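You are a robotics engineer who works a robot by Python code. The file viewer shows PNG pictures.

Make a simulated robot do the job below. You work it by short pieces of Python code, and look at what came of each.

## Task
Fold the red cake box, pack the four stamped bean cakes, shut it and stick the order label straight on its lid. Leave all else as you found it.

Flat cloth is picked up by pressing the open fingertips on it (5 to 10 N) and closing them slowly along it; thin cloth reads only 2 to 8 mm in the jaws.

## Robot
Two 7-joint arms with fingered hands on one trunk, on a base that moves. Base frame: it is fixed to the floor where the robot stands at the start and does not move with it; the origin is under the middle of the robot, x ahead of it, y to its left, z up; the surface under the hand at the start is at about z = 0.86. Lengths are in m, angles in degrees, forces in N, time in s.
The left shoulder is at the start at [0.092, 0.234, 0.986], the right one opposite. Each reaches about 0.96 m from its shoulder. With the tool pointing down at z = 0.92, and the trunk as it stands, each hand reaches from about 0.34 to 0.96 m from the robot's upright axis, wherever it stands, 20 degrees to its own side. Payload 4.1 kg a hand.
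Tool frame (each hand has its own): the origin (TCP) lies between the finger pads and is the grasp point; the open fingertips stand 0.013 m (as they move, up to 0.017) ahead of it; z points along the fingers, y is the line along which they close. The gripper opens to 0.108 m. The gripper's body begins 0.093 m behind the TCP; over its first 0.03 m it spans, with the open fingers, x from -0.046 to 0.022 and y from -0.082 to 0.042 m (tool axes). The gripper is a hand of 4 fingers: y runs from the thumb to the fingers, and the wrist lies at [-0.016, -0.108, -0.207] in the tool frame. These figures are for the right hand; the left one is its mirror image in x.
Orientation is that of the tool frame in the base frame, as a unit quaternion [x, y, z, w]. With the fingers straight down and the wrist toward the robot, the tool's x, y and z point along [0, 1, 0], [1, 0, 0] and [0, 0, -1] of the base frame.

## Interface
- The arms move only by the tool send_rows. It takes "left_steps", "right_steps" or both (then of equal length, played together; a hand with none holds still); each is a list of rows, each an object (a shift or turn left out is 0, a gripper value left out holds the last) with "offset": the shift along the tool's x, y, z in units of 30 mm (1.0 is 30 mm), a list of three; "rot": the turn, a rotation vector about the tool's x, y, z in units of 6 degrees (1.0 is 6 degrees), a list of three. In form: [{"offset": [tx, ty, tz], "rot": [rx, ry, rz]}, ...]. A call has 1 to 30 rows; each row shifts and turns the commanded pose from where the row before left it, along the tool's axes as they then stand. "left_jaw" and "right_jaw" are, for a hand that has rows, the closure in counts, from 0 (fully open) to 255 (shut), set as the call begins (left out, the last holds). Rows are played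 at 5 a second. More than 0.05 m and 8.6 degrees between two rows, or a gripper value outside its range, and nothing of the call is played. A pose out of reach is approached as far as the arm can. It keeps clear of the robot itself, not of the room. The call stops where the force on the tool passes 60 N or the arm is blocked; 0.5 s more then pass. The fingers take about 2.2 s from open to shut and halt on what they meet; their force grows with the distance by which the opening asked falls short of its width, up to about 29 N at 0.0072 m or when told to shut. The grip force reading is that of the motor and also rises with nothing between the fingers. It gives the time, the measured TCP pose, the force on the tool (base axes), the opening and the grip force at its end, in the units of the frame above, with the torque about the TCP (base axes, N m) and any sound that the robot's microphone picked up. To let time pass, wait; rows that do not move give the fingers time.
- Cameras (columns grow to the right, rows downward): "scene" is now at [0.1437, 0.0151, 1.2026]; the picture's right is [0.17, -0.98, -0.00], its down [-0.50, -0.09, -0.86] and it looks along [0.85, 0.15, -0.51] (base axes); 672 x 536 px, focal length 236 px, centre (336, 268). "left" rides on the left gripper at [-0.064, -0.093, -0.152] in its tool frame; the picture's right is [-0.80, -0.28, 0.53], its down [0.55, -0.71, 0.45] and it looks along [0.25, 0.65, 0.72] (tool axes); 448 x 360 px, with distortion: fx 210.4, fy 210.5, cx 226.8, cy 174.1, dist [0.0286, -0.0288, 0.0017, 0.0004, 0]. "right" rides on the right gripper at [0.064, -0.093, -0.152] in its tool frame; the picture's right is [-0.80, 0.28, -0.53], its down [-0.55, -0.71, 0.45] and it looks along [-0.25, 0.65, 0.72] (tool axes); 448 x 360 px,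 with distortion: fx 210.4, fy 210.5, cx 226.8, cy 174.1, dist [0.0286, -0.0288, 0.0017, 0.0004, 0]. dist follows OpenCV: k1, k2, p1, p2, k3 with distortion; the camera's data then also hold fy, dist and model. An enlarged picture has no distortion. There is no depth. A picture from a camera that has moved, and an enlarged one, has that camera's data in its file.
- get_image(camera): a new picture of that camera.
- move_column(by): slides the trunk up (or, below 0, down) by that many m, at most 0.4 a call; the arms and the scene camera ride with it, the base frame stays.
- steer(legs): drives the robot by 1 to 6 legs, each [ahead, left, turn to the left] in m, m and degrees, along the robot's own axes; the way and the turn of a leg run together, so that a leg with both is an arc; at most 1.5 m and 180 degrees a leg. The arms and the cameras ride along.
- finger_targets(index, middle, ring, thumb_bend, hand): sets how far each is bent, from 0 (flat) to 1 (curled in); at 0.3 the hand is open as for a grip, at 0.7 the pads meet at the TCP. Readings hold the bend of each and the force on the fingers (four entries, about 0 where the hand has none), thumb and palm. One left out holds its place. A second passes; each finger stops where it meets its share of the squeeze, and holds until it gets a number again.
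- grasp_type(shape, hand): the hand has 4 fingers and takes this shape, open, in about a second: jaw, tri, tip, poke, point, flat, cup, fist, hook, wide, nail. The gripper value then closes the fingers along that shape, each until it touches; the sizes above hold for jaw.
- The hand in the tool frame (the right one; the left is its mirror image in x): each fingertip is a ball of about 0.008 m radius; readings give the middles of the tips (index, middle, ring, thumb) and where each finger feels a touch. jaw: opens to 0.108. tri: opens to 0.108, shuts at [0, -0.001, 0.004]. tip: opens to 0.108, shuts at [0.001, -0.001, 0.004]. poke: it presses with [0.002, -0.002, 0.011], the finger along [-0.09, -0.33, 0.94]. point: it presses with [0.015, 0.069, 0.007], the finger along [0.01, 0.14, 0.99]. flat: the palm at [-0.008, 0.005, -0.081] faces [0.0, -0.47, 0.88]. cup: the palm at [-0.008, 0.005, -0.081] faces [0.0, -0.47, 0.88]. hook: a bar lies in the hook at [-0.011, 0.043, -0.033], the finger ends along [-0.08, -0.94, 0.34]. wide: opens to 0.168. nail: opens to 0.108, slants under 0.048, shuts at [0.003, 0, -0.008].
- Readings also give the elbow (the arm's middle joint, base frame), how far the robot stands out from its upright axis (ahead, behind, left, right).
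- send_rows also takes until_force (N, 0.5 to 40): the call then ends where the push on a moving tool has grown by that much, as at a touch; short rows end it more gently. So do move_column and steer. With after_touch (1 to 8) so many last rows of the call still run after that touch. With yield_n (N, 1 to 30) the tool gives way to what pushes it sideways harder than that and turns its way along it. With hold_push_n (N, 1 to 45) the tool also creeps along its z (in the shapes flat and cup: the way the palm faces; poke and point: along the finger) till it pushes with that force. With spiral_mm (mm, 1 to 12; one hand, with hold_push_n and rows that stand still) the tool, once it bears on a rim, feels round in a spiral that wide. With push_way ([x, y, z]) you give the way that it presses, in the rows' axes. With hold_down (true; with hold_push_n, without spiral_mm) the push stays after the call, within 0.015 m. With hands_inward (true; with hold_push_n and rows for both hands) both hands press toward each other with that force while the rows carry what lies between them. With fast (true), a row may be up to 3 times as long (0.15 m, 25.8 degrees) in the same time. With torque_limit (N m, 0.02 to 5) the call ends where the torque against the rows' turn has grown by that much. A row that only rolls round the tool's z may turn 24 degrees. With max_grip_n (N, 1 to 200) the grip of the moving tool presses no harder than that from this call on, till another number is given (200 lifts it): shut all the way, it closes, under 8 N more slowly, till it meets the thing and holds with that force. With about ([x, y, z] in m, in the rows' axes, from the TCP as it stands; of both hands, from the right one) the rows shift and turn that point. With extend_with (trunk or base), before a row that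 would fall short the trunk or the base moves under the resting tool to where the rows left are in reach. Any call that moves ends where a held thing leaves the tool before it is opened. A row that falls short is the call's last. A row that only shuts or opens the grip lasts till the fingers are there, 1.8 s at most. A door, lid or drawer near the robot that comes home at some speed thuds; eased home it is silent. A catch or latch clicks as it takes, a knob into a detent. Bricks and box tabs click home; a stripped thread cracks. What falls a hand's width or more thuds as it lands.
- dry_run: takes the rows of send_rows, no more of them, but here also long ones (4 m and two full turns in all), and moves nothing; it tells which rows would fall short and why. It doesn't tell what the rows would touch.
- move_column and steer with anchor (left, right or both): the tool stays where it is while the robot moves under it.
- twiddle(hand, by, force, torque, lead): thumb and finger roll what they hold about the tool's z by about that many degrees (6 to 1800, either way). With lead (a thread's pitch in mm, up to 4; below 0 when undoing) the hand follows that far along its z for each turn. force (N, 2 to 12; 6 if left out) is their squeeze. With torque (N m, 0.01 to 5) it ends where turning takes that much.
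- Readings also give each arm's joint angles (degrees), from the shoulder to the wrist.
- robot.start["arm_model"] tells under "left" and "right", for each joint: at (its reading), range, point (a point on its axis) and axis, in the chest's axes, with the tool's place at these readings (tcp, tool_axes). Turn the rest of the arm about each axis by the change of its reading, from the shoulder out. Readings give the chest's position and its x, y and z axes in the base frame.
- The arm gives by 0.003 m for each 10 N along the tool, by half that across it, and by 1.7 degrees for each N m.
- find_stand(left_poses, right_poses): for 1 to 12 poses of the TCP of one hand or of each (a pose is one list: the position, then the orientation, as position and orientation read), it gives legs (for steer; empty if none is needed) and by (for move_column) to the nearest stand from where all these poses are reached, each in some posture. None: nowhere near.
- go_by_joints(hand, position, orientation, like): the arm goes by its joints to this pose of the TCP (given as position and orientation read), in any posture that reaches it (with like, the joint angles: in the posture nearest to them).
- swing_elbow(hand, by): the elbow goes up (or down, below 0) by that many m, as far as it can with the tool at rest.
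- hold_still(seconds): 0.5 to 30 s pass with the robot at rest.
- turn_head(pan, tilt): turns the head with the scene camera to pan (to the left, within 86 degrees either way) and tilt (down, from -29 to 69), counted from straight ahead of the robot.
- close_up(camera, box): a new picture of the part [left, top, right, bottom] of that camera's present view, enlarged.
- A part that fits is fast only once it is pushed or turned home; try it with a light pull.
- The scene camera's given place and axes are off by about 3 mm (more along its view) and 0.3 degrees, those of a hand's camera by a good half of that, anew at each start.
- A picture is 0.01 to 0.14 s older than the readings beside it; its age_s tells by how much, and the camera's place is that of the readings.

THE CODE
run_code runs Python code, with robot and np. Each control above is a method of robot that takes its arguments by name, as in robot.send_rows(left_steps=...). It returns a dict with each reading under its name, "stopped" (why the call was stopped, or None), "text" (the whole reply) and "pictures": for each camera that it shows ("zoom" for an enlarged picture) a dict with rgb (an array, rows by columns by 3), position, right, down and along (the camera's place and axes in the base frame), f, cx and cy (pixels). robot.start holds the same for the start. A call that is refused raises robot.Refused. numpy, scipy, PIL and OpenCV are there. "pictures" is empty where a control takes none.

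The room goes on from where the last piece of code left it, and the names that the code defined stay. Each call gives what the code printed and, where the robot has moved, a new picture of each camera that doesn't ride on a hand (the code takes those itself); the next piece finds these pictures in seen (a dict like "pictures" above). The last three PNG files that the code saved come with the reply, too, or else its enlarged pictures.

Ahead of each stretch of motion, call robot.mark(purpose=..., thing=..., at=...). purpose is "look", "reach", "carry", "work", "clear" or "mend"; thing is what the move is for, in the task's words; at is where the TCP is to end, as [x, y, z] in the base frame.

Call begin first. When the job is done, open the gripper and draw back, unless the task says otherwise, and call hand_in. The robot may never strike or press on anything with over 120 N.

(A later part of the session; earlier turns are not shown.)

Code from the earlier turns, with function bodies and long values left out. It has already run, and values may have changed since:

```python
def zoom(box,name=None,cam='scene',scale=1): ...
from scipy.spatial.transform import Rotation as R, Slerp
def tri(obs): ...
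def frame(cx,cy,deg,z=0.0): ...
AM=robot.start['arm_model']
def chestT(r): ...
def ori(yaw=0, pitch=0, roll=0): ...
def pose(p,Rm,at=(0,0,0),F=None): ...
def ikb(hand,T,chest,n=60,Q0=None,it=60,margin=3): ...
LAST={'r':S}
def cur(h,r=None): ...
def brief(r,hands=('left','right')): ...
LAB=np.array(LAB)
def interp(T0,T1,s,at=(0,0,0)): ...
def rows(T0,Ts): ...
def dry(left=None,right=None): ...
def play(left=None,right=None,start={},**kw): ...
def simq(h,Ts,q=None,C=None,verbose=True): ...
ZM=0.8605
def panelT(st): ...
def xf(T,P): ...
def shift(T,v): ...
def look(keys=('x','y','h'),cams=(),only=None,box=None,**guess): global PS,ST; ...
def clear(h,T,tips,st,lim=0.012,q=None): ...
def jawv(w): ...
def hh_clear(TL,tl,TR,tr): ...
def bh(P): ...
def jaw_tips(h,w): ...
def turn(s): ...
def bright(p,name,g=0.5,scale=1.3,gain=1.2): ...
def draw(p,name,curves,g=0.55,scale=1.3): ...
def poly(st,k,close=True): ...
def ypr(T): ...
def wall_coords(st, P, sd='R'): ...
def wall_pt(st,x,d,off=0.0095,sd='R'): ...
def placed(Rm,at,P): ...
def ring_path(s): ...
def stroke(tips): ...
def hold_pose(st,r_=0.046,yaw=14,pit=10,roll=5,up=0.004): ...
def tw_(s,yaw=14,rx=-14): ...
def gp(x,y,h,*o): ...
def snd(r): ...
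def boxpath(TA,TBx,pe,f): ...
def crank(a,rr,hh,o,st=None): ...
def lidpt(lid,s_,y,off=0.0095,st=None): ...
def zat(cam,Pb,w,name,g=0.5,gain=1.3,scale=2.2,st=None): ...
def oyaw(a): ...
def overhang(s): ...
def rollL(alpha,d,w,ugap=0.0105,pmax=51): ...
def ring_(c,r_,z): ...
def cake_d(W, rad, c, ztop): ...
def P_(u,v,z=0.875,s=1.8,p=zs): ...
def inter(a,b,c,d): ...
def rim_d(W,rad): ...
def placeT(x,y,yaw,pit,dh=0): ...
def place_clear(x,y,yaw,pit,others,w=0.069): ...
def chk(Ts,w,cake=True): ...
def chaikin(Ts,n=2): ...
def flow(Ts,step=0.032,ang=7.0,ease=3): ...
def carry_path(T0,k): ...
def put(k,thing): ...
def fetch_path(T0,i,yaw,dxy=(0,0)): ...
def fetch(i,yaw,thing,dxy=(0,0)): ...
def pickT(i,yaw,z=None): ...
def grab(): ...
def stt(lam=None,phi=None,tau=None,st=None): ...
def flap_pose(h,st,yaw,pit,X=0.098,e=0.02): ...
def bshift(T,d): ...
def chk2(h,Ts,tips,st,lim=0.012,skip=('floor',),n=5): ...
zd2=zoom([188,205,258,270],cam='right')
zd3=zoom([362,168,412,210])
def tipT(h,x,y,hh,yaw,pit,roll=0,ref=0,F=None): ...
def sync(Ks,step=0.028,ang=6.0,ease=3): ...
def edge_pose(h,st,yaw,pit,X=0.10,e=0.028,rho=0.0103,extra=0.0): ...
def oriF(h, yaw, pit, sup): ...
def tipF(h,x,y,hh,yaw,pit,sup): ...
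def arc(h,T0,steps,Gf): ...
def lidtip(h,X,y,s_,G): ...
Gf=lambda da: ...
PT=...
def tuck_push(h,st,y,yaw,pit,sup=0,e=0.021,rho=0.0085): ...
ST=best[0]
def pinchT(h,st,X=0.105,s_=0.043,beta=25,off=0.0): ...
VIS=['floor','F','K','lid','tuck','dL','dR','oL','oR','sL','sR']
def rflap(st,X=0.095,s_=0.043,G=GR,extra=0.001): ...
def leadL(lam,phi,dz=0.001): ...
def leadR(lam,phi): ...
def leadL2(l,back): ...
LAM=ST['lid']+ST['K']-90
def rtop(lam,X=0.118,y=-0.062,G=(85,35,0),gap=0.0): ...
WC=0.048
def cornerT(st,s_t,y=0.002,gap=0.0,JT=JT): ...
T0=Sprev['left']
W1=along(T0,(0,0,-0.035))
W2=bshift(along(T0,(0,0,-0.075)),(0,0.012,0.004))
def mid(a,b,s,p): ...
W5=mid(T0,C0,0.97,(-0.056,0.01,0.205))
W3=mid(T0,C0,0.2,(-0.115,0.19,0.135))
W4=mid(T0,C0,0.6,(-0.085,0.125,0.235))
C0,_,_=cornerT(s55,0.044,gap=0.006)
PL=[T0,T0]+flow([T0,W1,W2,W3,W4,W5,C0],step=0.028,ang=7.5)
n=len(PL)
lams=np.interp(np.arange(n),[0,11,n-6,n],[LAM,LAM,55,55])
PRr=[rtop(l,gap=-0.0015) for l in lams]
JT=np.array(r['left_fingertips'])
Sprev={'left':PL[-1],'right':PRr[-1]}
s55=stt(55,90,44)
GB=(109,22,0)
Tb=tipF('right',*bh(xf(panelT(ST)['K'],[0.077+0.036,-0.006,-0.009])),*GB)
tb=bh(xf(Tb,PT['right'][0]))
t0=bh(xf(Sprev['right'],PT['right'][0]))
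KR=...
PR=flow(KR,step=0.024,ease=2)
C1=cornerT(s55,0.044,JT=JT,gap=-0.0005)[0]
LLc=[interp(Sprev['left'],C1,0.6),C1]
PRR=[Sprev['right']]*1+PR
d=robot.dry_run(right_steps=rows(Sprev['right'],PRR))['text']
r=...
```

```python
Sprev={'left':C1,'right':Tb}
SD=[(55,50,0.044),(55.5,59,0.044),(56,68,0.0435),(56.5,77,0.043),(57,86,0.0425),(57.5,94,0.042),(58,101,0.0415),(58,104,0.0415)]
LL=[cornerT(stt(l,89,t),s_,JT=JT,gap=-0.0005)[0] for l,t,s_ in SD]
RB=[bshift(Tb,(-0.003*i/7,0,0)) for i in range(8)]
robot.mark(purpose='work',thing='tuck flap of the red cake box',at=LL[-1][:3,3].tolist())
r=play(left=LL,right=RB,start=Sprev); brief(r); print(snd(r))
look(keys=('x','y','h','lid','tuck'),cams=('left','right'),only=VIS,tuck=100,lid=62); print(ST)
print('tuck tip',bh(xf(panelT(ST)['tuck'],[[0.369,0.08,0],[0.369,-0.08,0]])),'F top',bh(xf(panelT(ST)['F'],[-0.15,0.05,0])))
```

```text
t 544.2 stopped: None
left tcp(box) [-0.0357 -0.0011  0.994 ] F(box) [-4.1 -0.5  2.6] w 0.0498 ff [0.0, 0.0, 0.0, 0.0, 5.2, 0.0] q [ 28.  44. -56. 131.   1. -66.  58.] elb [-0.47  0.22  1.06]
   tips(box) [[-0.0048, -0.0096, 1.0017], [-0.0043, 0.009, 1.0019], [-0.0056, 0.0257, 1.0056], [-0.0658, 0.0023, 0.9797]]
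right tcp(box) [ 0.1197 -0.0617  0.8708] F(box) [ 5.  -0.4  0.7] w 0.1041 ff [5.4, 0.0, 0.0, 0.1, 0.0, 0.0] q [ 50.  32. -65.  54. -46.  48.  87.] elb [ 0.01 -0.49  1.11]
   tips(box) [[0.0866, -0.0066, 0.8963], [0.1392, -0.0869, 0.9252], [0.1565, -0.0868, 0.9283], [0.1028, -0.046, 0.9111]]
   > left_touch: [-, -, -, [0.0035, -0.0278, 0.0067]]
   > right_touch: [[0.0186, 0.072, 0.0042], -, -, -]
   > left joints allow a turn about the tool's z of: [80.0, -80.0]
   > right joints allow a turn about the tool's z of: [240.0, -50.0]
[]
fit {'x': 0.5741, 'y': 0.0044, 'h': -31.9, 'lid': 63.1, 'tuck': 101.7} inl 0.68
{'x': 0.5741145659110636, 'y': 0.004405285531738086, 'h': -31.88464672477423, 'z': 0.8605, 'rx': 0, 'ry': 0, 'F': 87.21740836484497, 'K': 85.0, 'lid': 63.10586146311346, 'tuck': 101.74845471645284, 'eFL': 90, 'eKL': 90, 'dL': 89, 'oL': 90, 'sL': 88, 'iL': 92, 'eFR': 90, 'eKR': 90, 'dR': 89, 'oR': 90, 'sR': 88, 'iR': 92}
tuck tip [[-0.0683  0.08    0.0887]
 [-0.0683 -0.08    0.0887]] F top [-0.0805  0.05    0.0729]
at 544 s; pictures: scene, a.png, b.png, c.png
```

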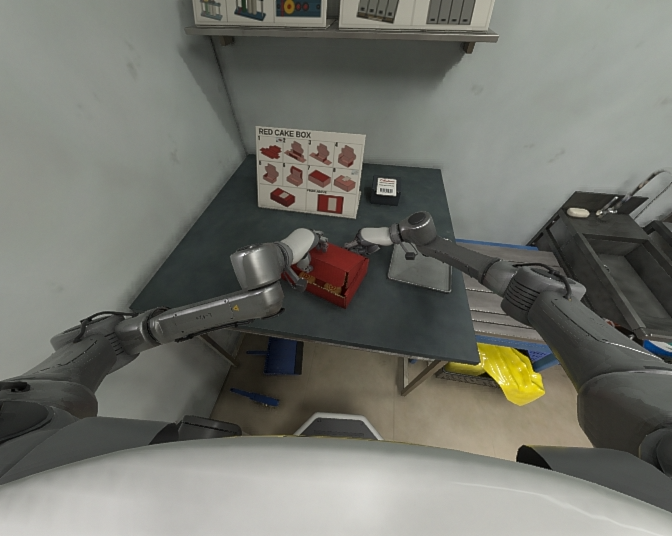

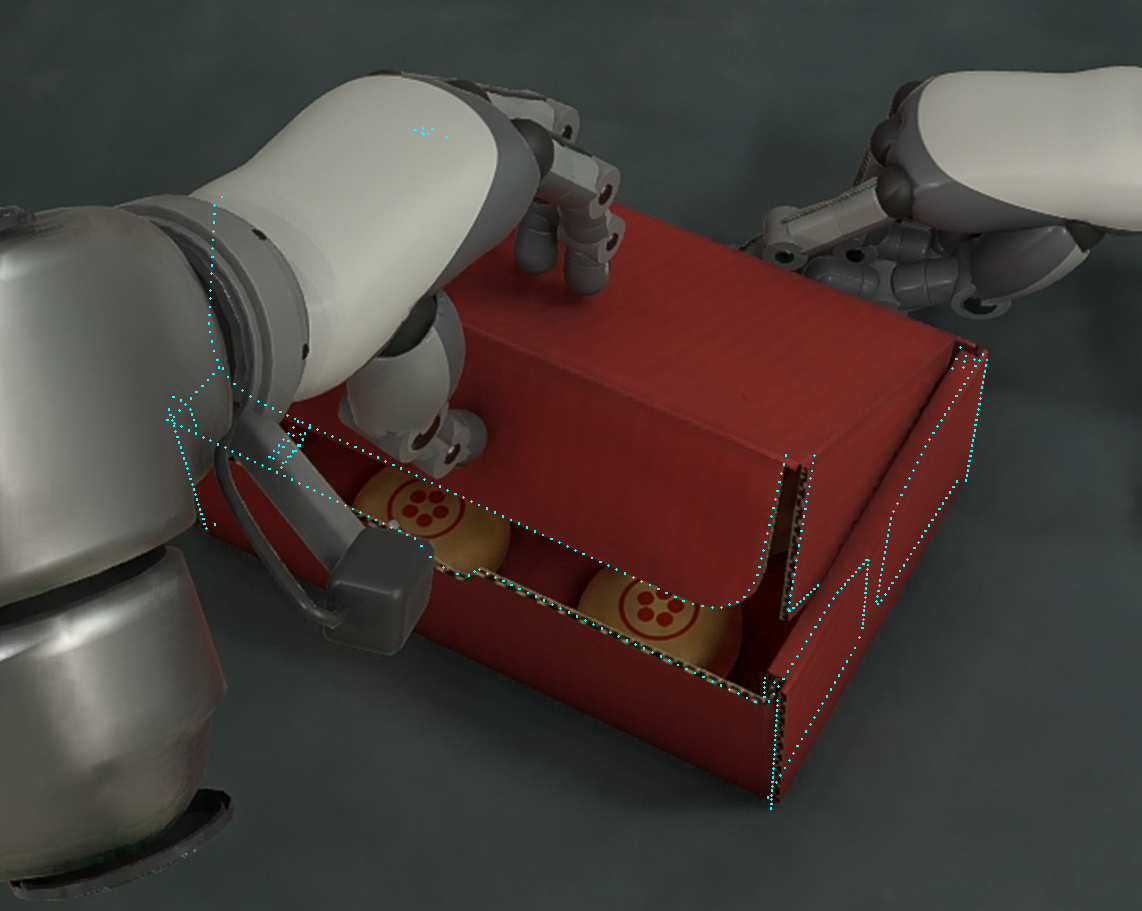

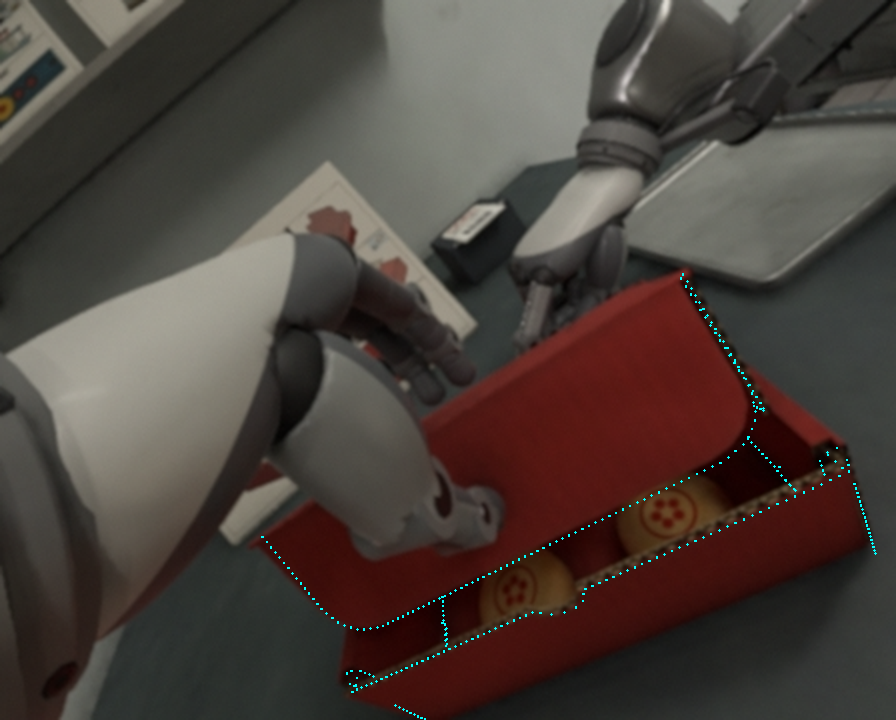

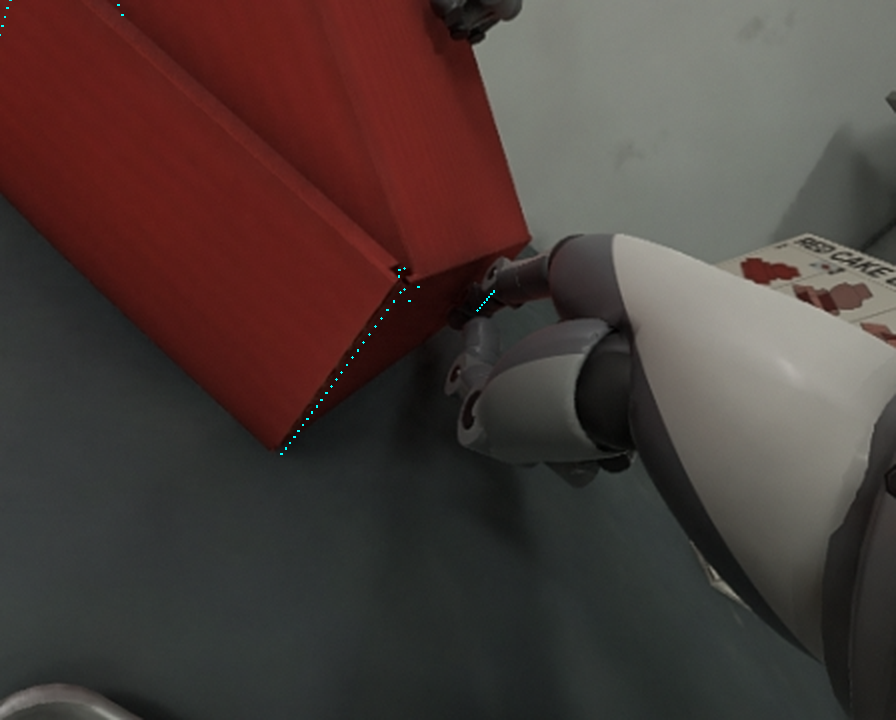

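```python
Sprev={'left':LL[-1],'right':RB[-1]}
STd={**ST}
relC=np.linalg.inv(panelT(stt(58))['lid'])@Sprev['left']
LL=[panelT(stt(l))['lid']@relC for l in(60,63,66,69,71.5)]
print([bh(xf(T,JT[3])).tolist() for T in LL])
robot.mark(purpose='work',thing='lid of the red cake box',at=LL[-1][:3,3].tolist())
r=play(left=LL,start=Sprev,until_force=8); brief(r); print(snd(r))
look(keys=('x','y','h','lid','tuck'),cams=('left','right'),only=VIS,lid=76); print(ST)
print('tuck tip',bh(xf(panelT(ST)['tuck'],[[0.369,0.08,0],[0.369,-0.08,0]])))
```

```text
[[-0.0685, 0.0022, 0.1107], [-0.0702, 0.0022, 0.1027], [-0.0716, 0.0022, 0.0946], [-0.0725, 0.0022, 0.0865], [-0.073, 0.0022, 0.0797]]
t 545.9 stopped: None
left tcp(box) [-0.0485 -0.0016  0.9635] F(box) [-4.  -1.1  2.7] w 0.048 ff [0.2, 0.2, 0.1, 0.0, 3.6, 0.0] q [ 13.  40. -52. 125. -23. -46.  61.] elb [-0.55  0.17  1.  ]
   tips(box) [[-0.0203, -0.01, 0.9787], [-0.0201, 0.0088, 0.9788], [-0.0225, 0.0255, 0.9822], [-0.073, 0.001, 0.9423]]
right tcp(box) [ 0.1193 -0.0596  0.8704] F(box) [5.3 1.3 0.7] w 0.1041 ff [5.0, 0.0, 0.0, 0.1, 0.0, 0.0] q [ 50.  32. -65.  54. -46.  48.  87.] elb [ 0.01 -0.49  1.11]
   tips(box) [[0.0845, -0.0058, 0.8959], [0.1389, -0.0847, 0.9248], [0.1563, -0.0844, 0.9279], [0.1022, -0.0442, 0.9107]]
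   > left_touch: [-, -, -, [0.0033, -0.026, 0.007]]
   > right_touch: [[0.0217, 0.0727, 0.0043], -, -, -]
   > left joints allow a turn about the tool's z of: [240.0, -80.0]
[]
fit {'x': 0.5711, 'y': 0.0049, 'h': -32.1, 'lid': 75.8, 'tuck': 101.6} inl 0.69
{'x': 0.5710849273298172, 'y': 0.004912740390858709, 'h': -32.09358044007088, 'z': 0.8605, 'rx': 0, 'ry': 0, 'F': 87.21740836484497, 'K': 85.0, 'lid': 75.7503829026875, 'tuck': 101.64015004928865, 'eFL': 90, 'eKL': 90, 'dL': 89, 'oL': 90, 'sL': 88, 'iL': 92, 'eFR': 90, 'eKR': 90, 'dR': 89, 'oR': 90, 'sR': 88, 'iR': 92}
tuck tip [[-0.0682  0.08    0.0551]
 [-0.0682 -0.08    0.0551]]
at 546 s; pictures: scene, a.png, b.png, c.png
```

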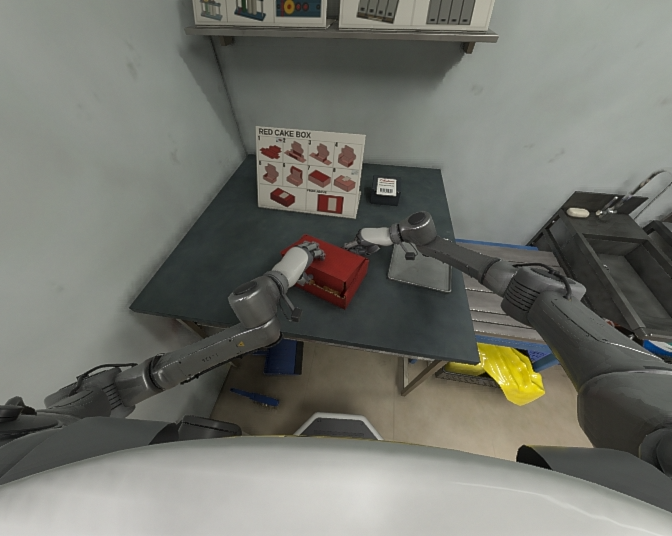

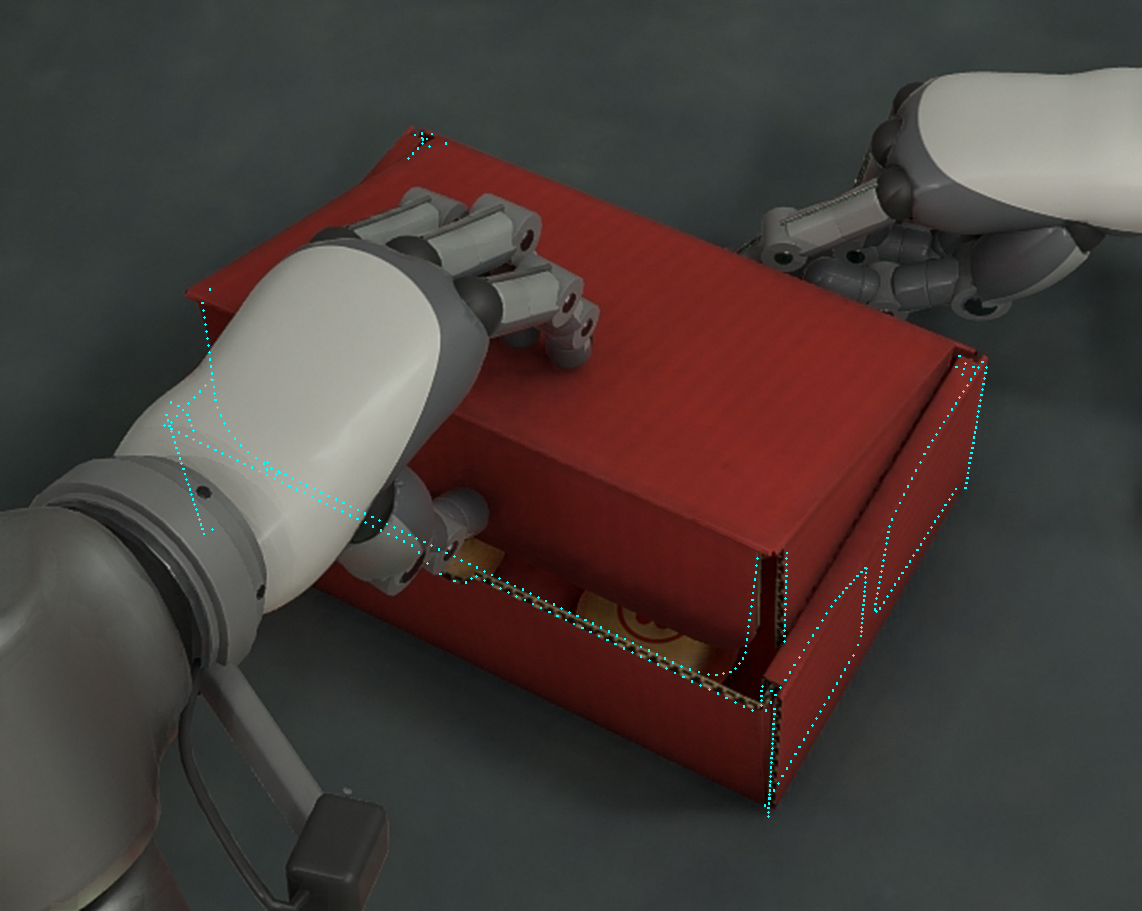

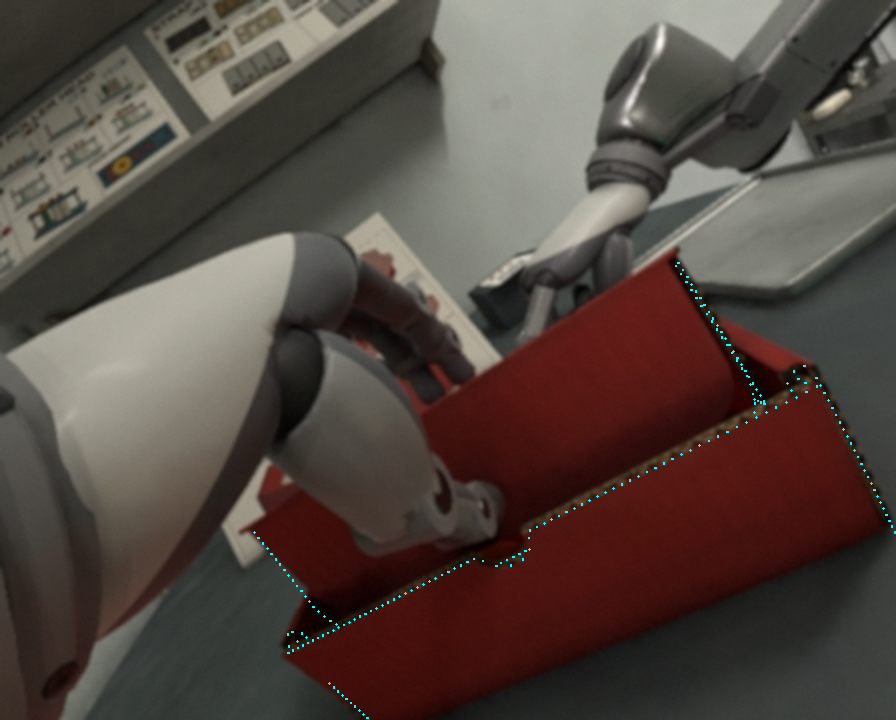

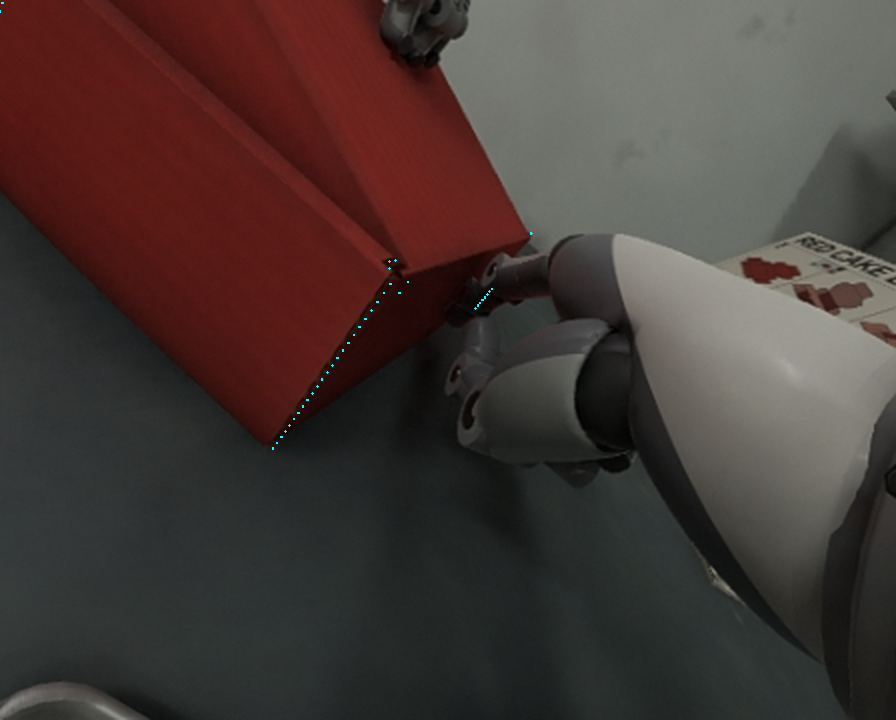

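```python
Sprev={'left':LL[-1],'right':RB[-1]}
FT=(JT[0]+JT[1])/2
f0=bh(xf(Sprev['left'],FT)); p0=ypr(Sprev['left'])[1]; print(f0,p0, xf(np.linalg.inv(panelT(ST)['lid']),xf(Sprev['left'],FT)))
def lidF(lam,X,pit,off=0.0093): 
    p=bh(xf(panelT(stt(lam))['lid'],[0.15+X,f0[1],-off])); return pose((p[0],p[1],ZM+p[2]),ori(0,pit),at=FT)
SE=[(71.5,0.113,31),(72,0.114,23.5),(73,0.115,16),(75,0.116,9),(78,0.117,3),(81,0.118,-1),(84,0.118,-2)]
LL=[lidF(*a) for a in SE]
for a,T in zip(SE,LL): print(a,bh(xf(T,JT[3])),[c for c in clear('left',T,JT,stt(a[0],89,92),0.006) if c[1]!='lid'])
r=play(left=LL,start=Sprev); print(r['stopped'],snd(r))
if not r['stopped']:
    L2=[lidF(l,0.118,-2) for l in(86,88,90,92,94,96)]
    r=play(left=L2,start={'left':LL[-1]},until_force=6); 
brief(r); print(snd(r))
look(keys=('x','y','h','lid'),cams=('left','right'),only=VIS,lid=95,tuck=88); print(ST)
```

```text
[-0.0164  0.0014  0.1157] 35.2 [ 0.2584  0.0014 -0.0077]
(71.5, 0.113, 31) [-0.077   0.0041  0.0853] [(-3, 'tuck', 'thumb tip'), (5, 'F', 'thumb tip')]
(72, 0.114, 23.5) [-0.0821  0.0041  0.0924] [(4, 'tuck', 'thumb tip')]
(73, 0.115, 16) [-0.0864  0.0041  0.0988] []
(75, 0.116, 9) [-0.0904  0.0041  0.103 ] []
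(78, 0.117, 3) [-0.0937  0.0041  0.1042] []
(81, 0.118, -1) [-0.0963  0.0041  0.103 ] []
(84, 0.118, -2) [-0.0976  0.0041  0.098 ] []
None []
t 549.6 stopped: stopped in row 6 (left hand): the force on the tool changed by as much as was asked; the commanded pose now lies on the row's line, as far along as the tool got
left tcp(box) [-0.064   0.0018  0.946 ] F(box) [-0.2  0.1  0.9] w 0.0473 ff [1.0, 0.1, 0.0, 0.1, 0.0, 0.0] q [ 37.  45. -60. 130.  26. -78.  56.] elb [-0.42  0.23  1.1 ]
   tips(box) [[-0.0332, -0.0051, 0.9409], [-0.0333, 0.0119, 0.9422], [-0.0316, 0.0284, 0.9452], [-0.0961, 0.0049, 0.9441]]
right tcp(box) [ 0.1213 -0.0572  0.8696] F(box) [-0.3  0.1  0.1] w 0.0 ff [0.0, 0.0, 0.0, 0.0, 0.0, 0.0] q [ 50.  32. -65.  54. -46.  48.  87.] elb [ 0.01 -0.49  1.11]
   tips(box) [[0.0855, -0.0039, 0.8948], [0.1412, -0.0818, 0.9241], [0.1586, -0.0812, 0.9273], [0.1038, -0.0419, 0.9098]]
   > left_touch: [[-0.0129, 0.0335, 0.0134], -, -, -]
   > left joints allow a turn about the tool's z of: [240.0, -50.0]
   > stopped in row 6 (left hand): the force on the tool changed by as much as was asked; the commanded pose now lies on the row's line, as far along as the tool got
[]
fit {'x': 0.5677, 'y': 0.0081, 'h': -32.7, 'lid': 95.3} inl 0.67
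{'x': 0.5676845011083413, 'y': 0.008120149599568647, 'h': -32.747223080700515, 'z': 0.8605, 'rx': 0, 'ry': 0, 'F': 87.21740836484497, 'K': 85.0, 'lid': 95.31267391368264, 'tuck': 88, 'eFL': 90, 'eKL': 90, 'dL': 89, 'oL': 90, 'sL': 88, 'iL': 92, 'eFR': 90, 'eKR': 90, 'dR': 89, 'oR': 90, 'sR': 88, 'iR': 92}
at 550 s; pictures: scene, a.png, b.png, c.png
```

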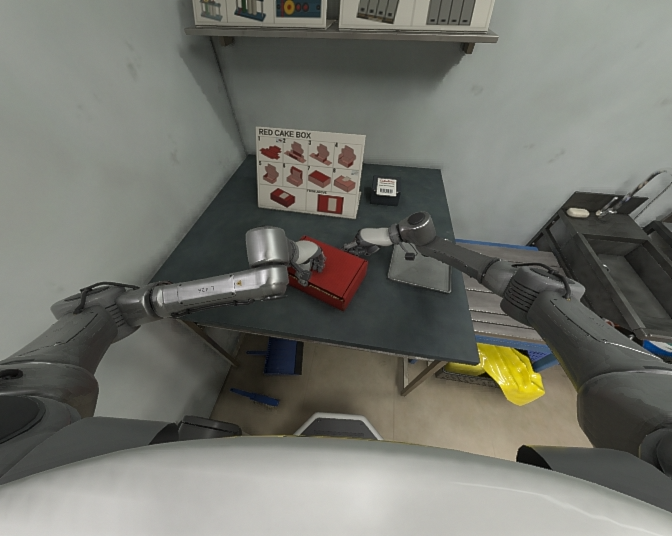

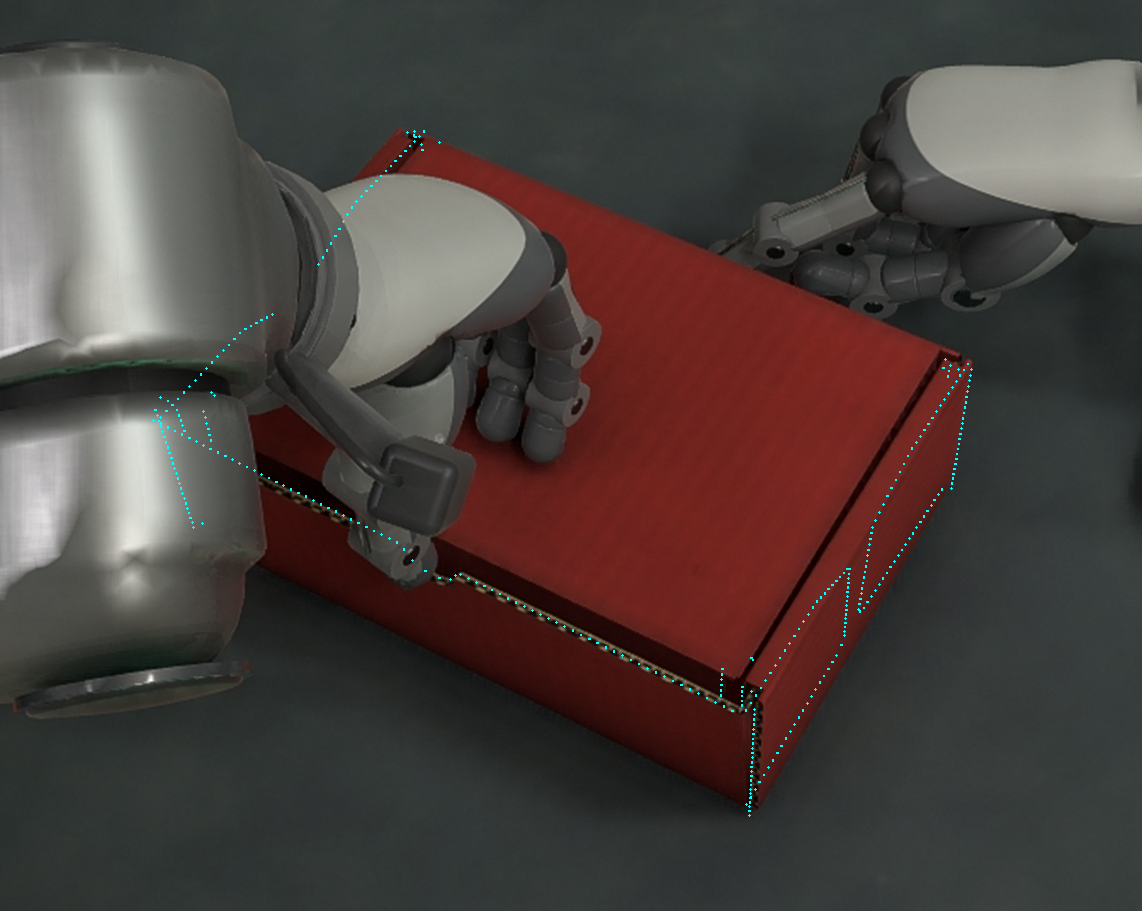

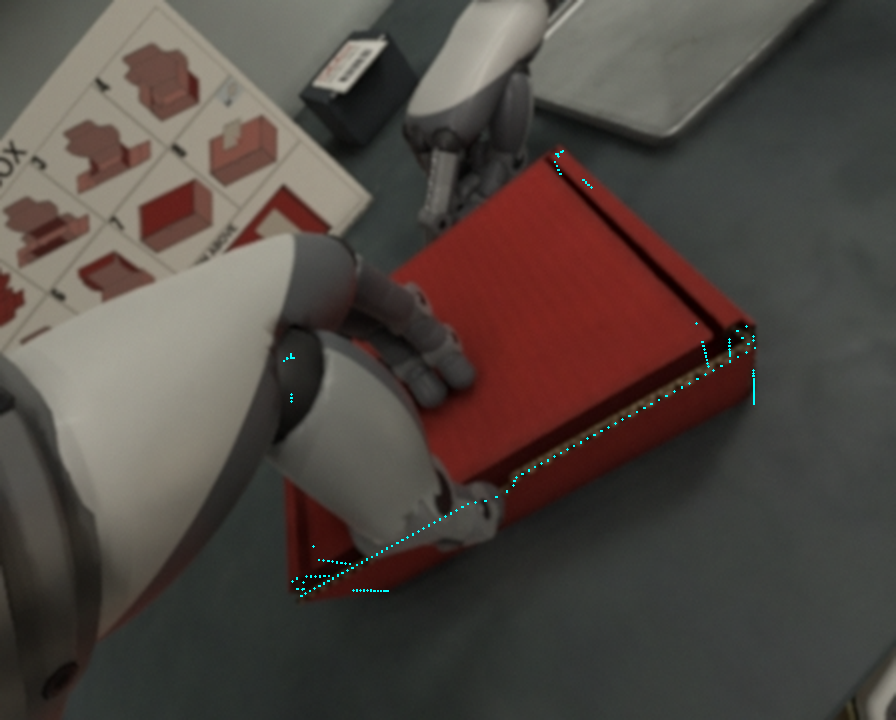

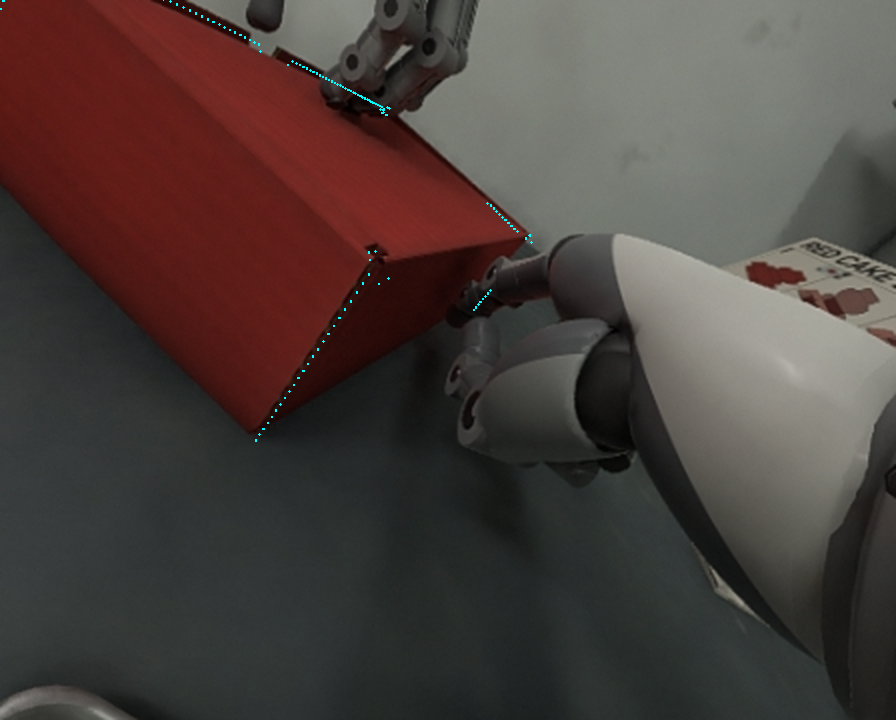

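```python
zd4=zoom([362,168,412,210]); bright(zd4,'a.png',scale=1.5,g=0.6,gain=1.1)
zd5=zoom([145,8,215,78],cam='left'); bright(zd5,'b.png',scale=2.4,g=0.6,gain=1.1)
print(zd4['rgb'].shape,zd2['rgb'].shape,zd3['rgb'].shape,zd5['rgb'].shape)
s2=2.4; s3=1.5
# corners picked in the earlier pictures: far-left, far-right, near-right, near-left
c3=np.array([[338,199],[680,230],[673,536],[306,501]])/s3
c2=np.array([[516,222],[797,413],[677,392],[371,179]])/s2
Lc=np.array([tri([(zd3,*a),(zd2,*b)]) if not isinstance(tri([(zd3,*a),(zd2,*b)]),tuple) else tri([(zd3,*a),(zd2,*b)])[0] for a,b in zip(c3,c2)]); print(Lc.round(4)); print(tri([(zd3,*c3[2]),(zd2,*c2[2])]))
print(LAB)
for nm,a,b in(('bar R front',(730,468),(748,430)),('bar L front',(256,428),(370,167)),('block bottom R',(706,732),(603,774)),('block top front R',(770,455),(790,460)),('block top back R',(771,183),(888,475))):
    print(nm,tri([(zd3,a[0]/s3,a[1]/s3),(zd2,b[0]/s2,b[1]/s2)]))
```

```text
(536, 672, 3) (358, 448, 3) (536, 672, 3) (358, 448, 3)
[[ 1.0267 -0.2353  0.9347]
 [ 1.0159 -0.3136  0.9335]
 [ 0.9045 -0.2902  0.9327]
 [ 0.9192 -0.2142  0.9327]]
(array([ 0.9045, -0.2902,  0.9327]), [np.float64(0.0017912896920420647), np.float64(0.0017912896920422715)])
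[[ 1.031  -0.2413  0.9368]
 [ 1.013  -0.3155  0.9378]
 [ 0.9031 -0.292   0.9358]
 [ 0.9197 -0.2172  0.9355]]
bar R front (array([ 0.9274, -0.3064,  0.9325]), [np.float64(0.0026169462379004335), np.float64(0.0026169462379006716)])
bar L front (array([ 0.9472, -0.208 ,  0.9318]), [np.float64(0.002489473227113906), np.float64(0.0024894732271140084)])
block bottom R (array([ 0.9323, -0.3175,  0.8596]), [np.float64(0.0026158525499430734), np.float64(0.002615852549942912)])
block top front R (array([ 0.9331, -0.3165,  0.9316]), [np.float64(0.00245052947555822), np.float64(0.0024505294755579787)])
block top back R (array([ 1.0373, -0.3395,  0.9316]), [np.float64(0.002484969545433169), np.float64(0.00248496954543321)])
at 550 s; pictures: a.png, b.png
```

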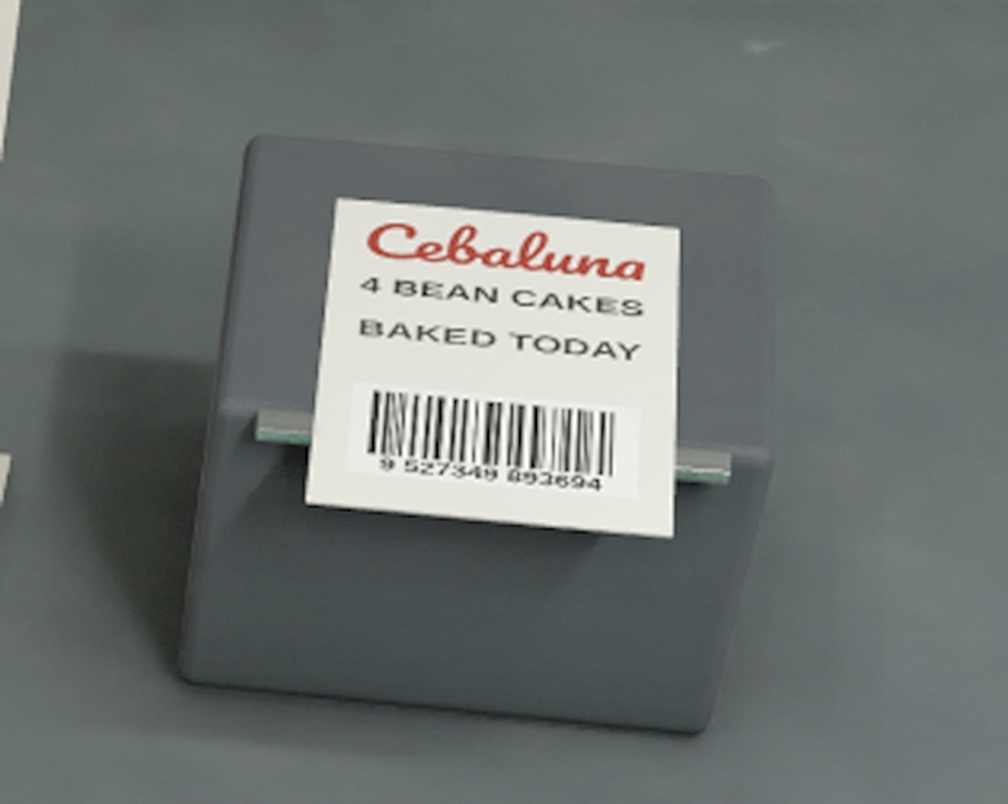

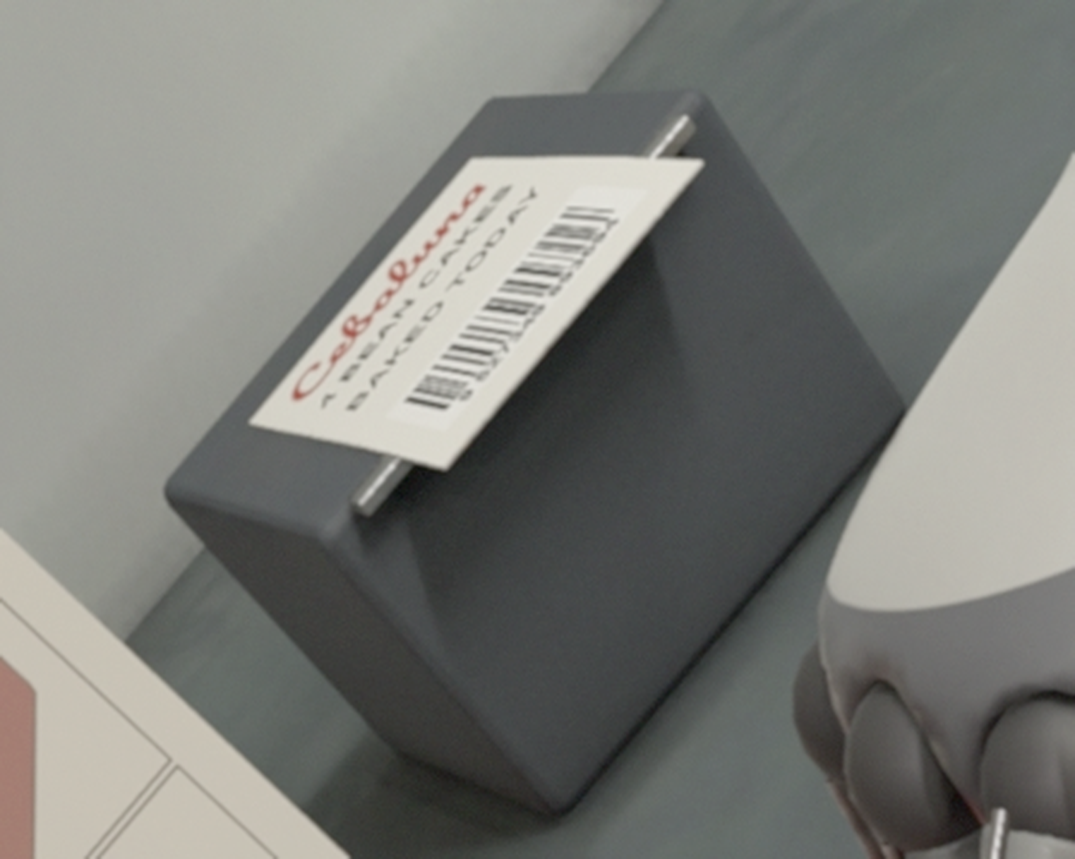

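```python
LN=np.array([0.9117,-0.2535,0.934]); LH=-11.8
LF=frame(LN[0],LN[1],LH)   # label frame: origin under the near edge's middle
def labT(d,y,z,pit,yaw=0,F=None): return pose((d,y,z),ori(yaw,pit),at=(0,0,0.003),F=LF if F is None else F)
r=LAST['r']; C=chestT(r)
def best_ik(h,T,C,q0,show=3):
    Q,el=ikb(h,T,C,n=80,it=80)
    if not len(Q): return 'none'
    lo,hi=np.array(AM[h]['range']).T; m=np.minimum(Q-lo,hi-Q).min(1); i=np.argsort(-m)[:1]
    Q0,e0=ikb(h,T,C,Q0=[q0],it=80)
    return [(Q[j].round().tolist(),el[j].round(2).tolist(),round(m[j])) for j in i],('near',Q0.round().tolist(),e0.round(2).tolist())
for dz in(0,-0.06,-0.12):
    C2=C.copy(); C2[2,3]+=dz
    print('trunk',dz)
    for pit in(55,62): print('  pick',pit,best_ik('right',labT(0.012,0,0.934,pit),C2,[30,10,-20,50,0,0,0]))
    for bx,by,bhd in((0.568,0.008,-33),(0.55,-0.04,-5),(0.56,-0.05,6)):
        print('  place',bhd,best_ik('right',labT(-0.045,-0.019,0.953,60,F=frame(bx,by,bhd)),C2,[10,10,-50,110,-50,-50,60]))
```

```text
trunk 0
  pick 55 none
  pick 62 none
  place -33 ([([21.0, -7.0, -65.0, 95.0, 95.0, 99.0, -110.0], [0.17, -0.18, 0.95], 16)], ('near', [[5.0, -18.0, -48.0, 70.0, -106.0, -79.0, 94.0]], [[0.09, -0.11, 0.95]]))
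  place -5 ([([5.0, 13.0, -58.0, 99.0, -86.0, -59.0, 94.0], [0.07, -0.32, 0.93], 36)], ('near', [[-3.0, 7.0, -47.0, 99.0, -95.0, -46.0, 94.0]], [[0.02, -0.27, 0.92]]))
  place 6 ([([3.0, 19.0, -50.0, 102.0, -87.0, -41.0, 99.0], [0.06, -0.36, 0.93], 42)], ('near', [[-3.0, 13.0, -42.0, 102.0, -93.0, -31.0, 99.0]], [[0.02, -0.32, 0.92]]))
trunk -0.06
  pick 55 ([([61.0, 18.0, -50.0, 44.0, 134.0, 37.0, -76.0], [0.38, -0.32, 1.09], 30)], ('near', [[66.0, -11.0, 58.0, 27.0, -15.0, 15.0, -30.0]], [[0.38, -0.17, 1.08]]))
  pick 62 ([([60.0, 15.0, -51.0, 38.0, 118.0, 41.0, -61.0], [0.38, -0.29, 1.07], 36)], ('near', [[64.0, -7.0, 41.0, 17.0, -1.0, 28.0, -29.0]], [[0.39, -0.19, 1.08]]))
  place -33 ([([20.0, -8.0, -62.0, 103.0, 94.0, 97.0, -119.0], [0.17, -0.17, 0.89], 15)], ('near', [[7.0, -19.0, -49.0, 79.0, -103.0, -79.0, 84.0]], [[0.1, -0.11, 0.89]]))
  place -5 ([([10.0, 15.0, -61.0, 108.0, -77.0, -65.0, 82.0], [0.11, -0.33, 0.87], 36)], ('near', [[-1.0, 6.0, -50.0, 108.0, -85.0, -49.0, 79.0]], [[0.04, -0.27, 0.86]]))
  place 6 ([([4.0, 18.0, -50.0, 111.0, -75.0, -42.0, 83.0], [0.07, -0.35, 0.87], 33)], ('near', [[0.0, 14.0, -45.0, 111.0, -76.0, -36.0, 80.0]], [[0.04, -0.32, 0.86]]))
trunk -0.12
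  pick 55 ([([68.0, 25.0, -89.0, 38.0, -34.0, -42.0, 134.0], [0.39, -0.34, 1.06], 36)], ('near', [[68.0, -16.0, 64.0, 39.0, -32.0, 7.0, -19.0]], [[0.38, -0.13, 1.03]]))
  pick 62 ([([60.0, 22.0, -49.0, 53.0, 131.0, 42.0, -76.0], [0.38, -0.34, 1.03], 33)], ('near', [[63.0, -14.0, 50.0, 37.0, -16.0, 14.0, -24.0]], [[0.37, -0.15, 1.01]]))
  place -33 ([([28.0, -10.0, -64.0, 86.0, -79.0, -102.0, 75.0], [0.21, -0.16, 0.85], 13)], ('near', [[10.0, -20.0, -50.0, 85.0, -100.0, -80.0, 74.0]], [[0.11, -0.1, 0.84]]))
  place -5 ([([5.0, 6.0, -53.0, 116.0, -74.0, -57.0, 66.0], [0.08, -0.27, 0.8], 28)], ('near', [[3.0, 4.0, -51.0, 116.0, -75.0, -54.0, 65.0]], [[0.07, -0.26, 0.8]]))
  place 6 ([([-2.0, 4.0, -41.0, 120.0, -60.0, -34.0, 53.0], [0.03, -0.25, 0.8], 24)], ('near', [[5.0, 14.0, -48.0, 120.0, -63.0, -45.0, 65.0]], [[0.08, -0.32, 0.81]]))
at 550 s; pictures: none, as the robot has not moved
```

```python
BF=frame(ST['x'],ST['y'],ST['h'])
for dz in(-0.07,):
    C2=C.copy(); C2[2,3]+=dz
    for yaw in(15,22,28):
        print('yaw',yaw)
        print('  pick',best_ik('right',labT(0.013,0,0.934,60,yaw),C2,[50,30,-50,50,-50,0,100]))
        print('  place',best_ik('right',labT(-0.044,-0.019,0.953,60,yaw,F=BF),C2,[10,10,-50,110,-50,-50,60]))
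        T=labT(-0.044,-0.019,0.953,60,yaw,F=BF)
        print('  clear',clear('right',T,jaw_tips('right',0.0),ST,0.012))
def p7(T): return T[:3,3].tolist()+R.from_matrix(T[:3,:3]).as_quat().tolist()
print(robot.find_stand(right_poses=[p7(labT(0.013,0,0.934,60,24)),p7(labT(-0.044,-0.019,0.953,60,24,F=BF))])['text'])
```

```text
yaw 15
  pick ([([58.0, 21.0, -50.0, 45.0, 108.0, 25.0, -50.0], [0.37, -0.34, 1.06], 43)], ('near', [[61.0, -3.0, 43.0, 16.0, -44.0, 26.0, 12.0]], [[0.38, -0.22, 1.06]]))
  place ([([22.0, 2.0, -64.0, 116.0, 106.0, 89.0, -120.0], [0.19, -0.24, 0.88], 25)], ('near', [[4.0, -10.0, -52.0, 92.0, -95.0, -65.0, 80.0]], [[0.08, -0.16, 0.86]]))
  clear [(-4, 'F', 'thumb'), (0, 'lid', 'thumb'), (0, 'tuck', 'thumb'), (3, 'lid', 'thumb tip')]
yaw 22
  pick ([([59.0, 22.0, -58.0, 40.0, 91.0, 24.0, -25.0], [0.38, -0.34, 1.07], 38)], ('near', [[63.0, 4.0, 12.0, 6.0, -20.0, 32.0, 18.0]], [[0.4, -0.25, 1.08]]))
  place ([([24.0, 6.0, -72.0, 97.0, -72.0, -85.0, 83.0], [0.2, -0.27, 0.89], 29)], ('near', [[4.0, -6.0, -53.0, 96.0, -90.0, -59.0, 79.0]], [[0.08, -0.19, 0.86]]))
  clear [(-4, 'F', 'thumb'), (-1, 'lid', 'thumb'), (-1, 'tuck', 'thumb'), (3, 'lid', 'thumb tip')]
yaw 28
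  pick ([([66.0, 20.0, -88.0, 28.0, 91.0, 35.0, 3.0], [0.39, -0.32, 1.09], 26)], ('near', [[62.0, 15.0, -66.0, 20.0, 61.0, 31.0, 13.0]], [[0.39, -0.29, 1.07]]))
  place ([([25.0, 10.0, -73.0, 101.0, -69.0, -81.0, 85.0], [0.2, -0.29, 0.89], 33)], ('near', [[4.0, -2.0, -53.0, 100.0, -86.0, -53.0, 78.0]], [[0.08, -0.21, 0.85]]))
  clear [(-4, 'F', 'thumb'), (-1, 'lid', 'thumb'), (-1, 'tuck', 'thumb'), (3, 'lid', 'thumb tip')]
legs: [[0.15, 0.0, 0.0]]
by: -0.1
at 550 s; pictures: scene
```

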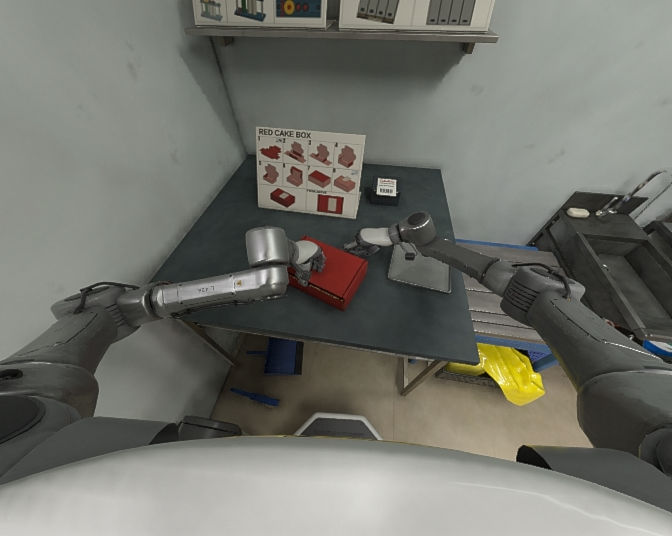

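```python
YL,PLB=22,57
DZ=0.11
GRASP=labT(0.013,0.0,0.934,PLB,YL)
PRE_L=labT(-0.055,-0.015,0.934+0.015+DZ,PLB,YL)
T0=cur('right'); t0=bh(xf(T0,PT['right'][0]))
K1=shift(bshift(T0,(0.015,0,0)),(0,0,0.04)); K2=interp(T0,PRE_L,0.35); K2[2,3]=T0[2,3]+0.14
PR=flow([T0,K1,K2,PRE_L],step=0.03,ang=7)
T0L=cur('left'); WAIT=pose((0.02,0.15,ZM+0.225),ori(-50,5))
Ks={'left':[T0L,shift(T0L,(0,0,0.06)),shift(interp(T0L,WAIT,0.5),(0,0,0.04)),WAIT],'right':[T0,K1,K2,PRE_L]}
M7=sync(Ks,step=0.03,ang=7); print(len(M7['left']))
chk2('right',M7['right'][1:],PT['right'],ST,0.015); simq('right',M7['right']); simq('left',M7['left'])
print(min(hh_clear(a,JT,b,PT['right'])[0] for a,b in zip(M7['left'],M7['right'])))
dry(left=M7['left'],right=M7['right'])
SG=np.array([[0.95,0.28],[0.86,-0.13]])
print([np.round(xf(T,PT['right'][0]),3).tolist() for T in M7['right'][::3]])
```

```text
15
right [((15, 'K', 'index tip'), [0.142, -0.057, 0.044])] [ 39.  13. -11.  58. -51.   3.  72.]
    [ 50.  32. -65.  53. -45.  49.  87.] [ 0.03 -0.48  1.11]
    [ 52.  35. -63.  57. -45.  46.  91.] [ 0.04 -0.5   1.13]
    [ 50.  39. -59.  64. -45.  37.  95.] [ 0.04 -0.53  1.13]
    [ 47.  41. -54.  68. -45.  26.  97.] [ 0.03 -0.55  1.13]
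    [ 44.  39. -48.  69. -45.  15.  96.] [ 0.02 -0.55  1.11]
    [ 41.  33. -39.  67. -45.   7.  91.] [ 0.   -0.53  1.08]
    [ 39.  22. -24.  62. -48.   2.  81.] [-0.03 -0.47  1.04]
    [ 39.  13. -11.  58. -51.   3.  72.] [-0.05 -0.43  1.03]
    [ 39.  13. -11.  58. -51.   3.  72.] [-0.05 -0.43  1.03]
    [ 38.  45. -59. 130.  27. -78.  55.] [-0.42  0.23  1.1 ]
    [ 41.  47. -57. 132.  32. -80.  56.] [-0.41  0.24  1.12]
    [ 44.  52. -53. 132.  42. -74.  47.] [-0.42  0.26  1.15]
    [ 47.  56. -51. 127.  54. -66.  33.] [-0.42  0.27  1.18]
    [ 50.  59. -49. 121.  68. -59.  16.] [-0.43  0.28  1.21]
    [ 54.  60. -48. 113.  83. -58.  -4.] [-0.42  0.29  1.23]
    [ 57.  59. -46. 103.  97. -62. -24.] [-0.4   0.28  1.24]
    [ 58.  57. -45.  97. 102. -66. -33.] [-0.39  0.28  1.24]
    [ 58.  57. -45.  97. 102. -66. -33.] [-0.39  0.28  1.24]
0.105
every row is in reach
left fingertips at the last pose, as now bent (base frame): [[0.662, 0.09, 1.084], [0.679, 0.092, 1.084], [0.696, 0.093, 1.088], [0.665, 0.153, 1.08]]
right fingertips at the last pose, as now bent (base frame): [[0.885, -0.237, 1.119], [0.799, -0.277, 1.089], [0.795, -0.295, 1.089], [0.843, -0.248, 1.106]]
[[0.645, -0.046, 0.903], [0.683, -0.069, 0.973], [0.743, -0.111, 1.039], [0.807, -0.162, 1.078], [0.867, -0.217, 1.107]]
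at 550 s; pictures: scene
```

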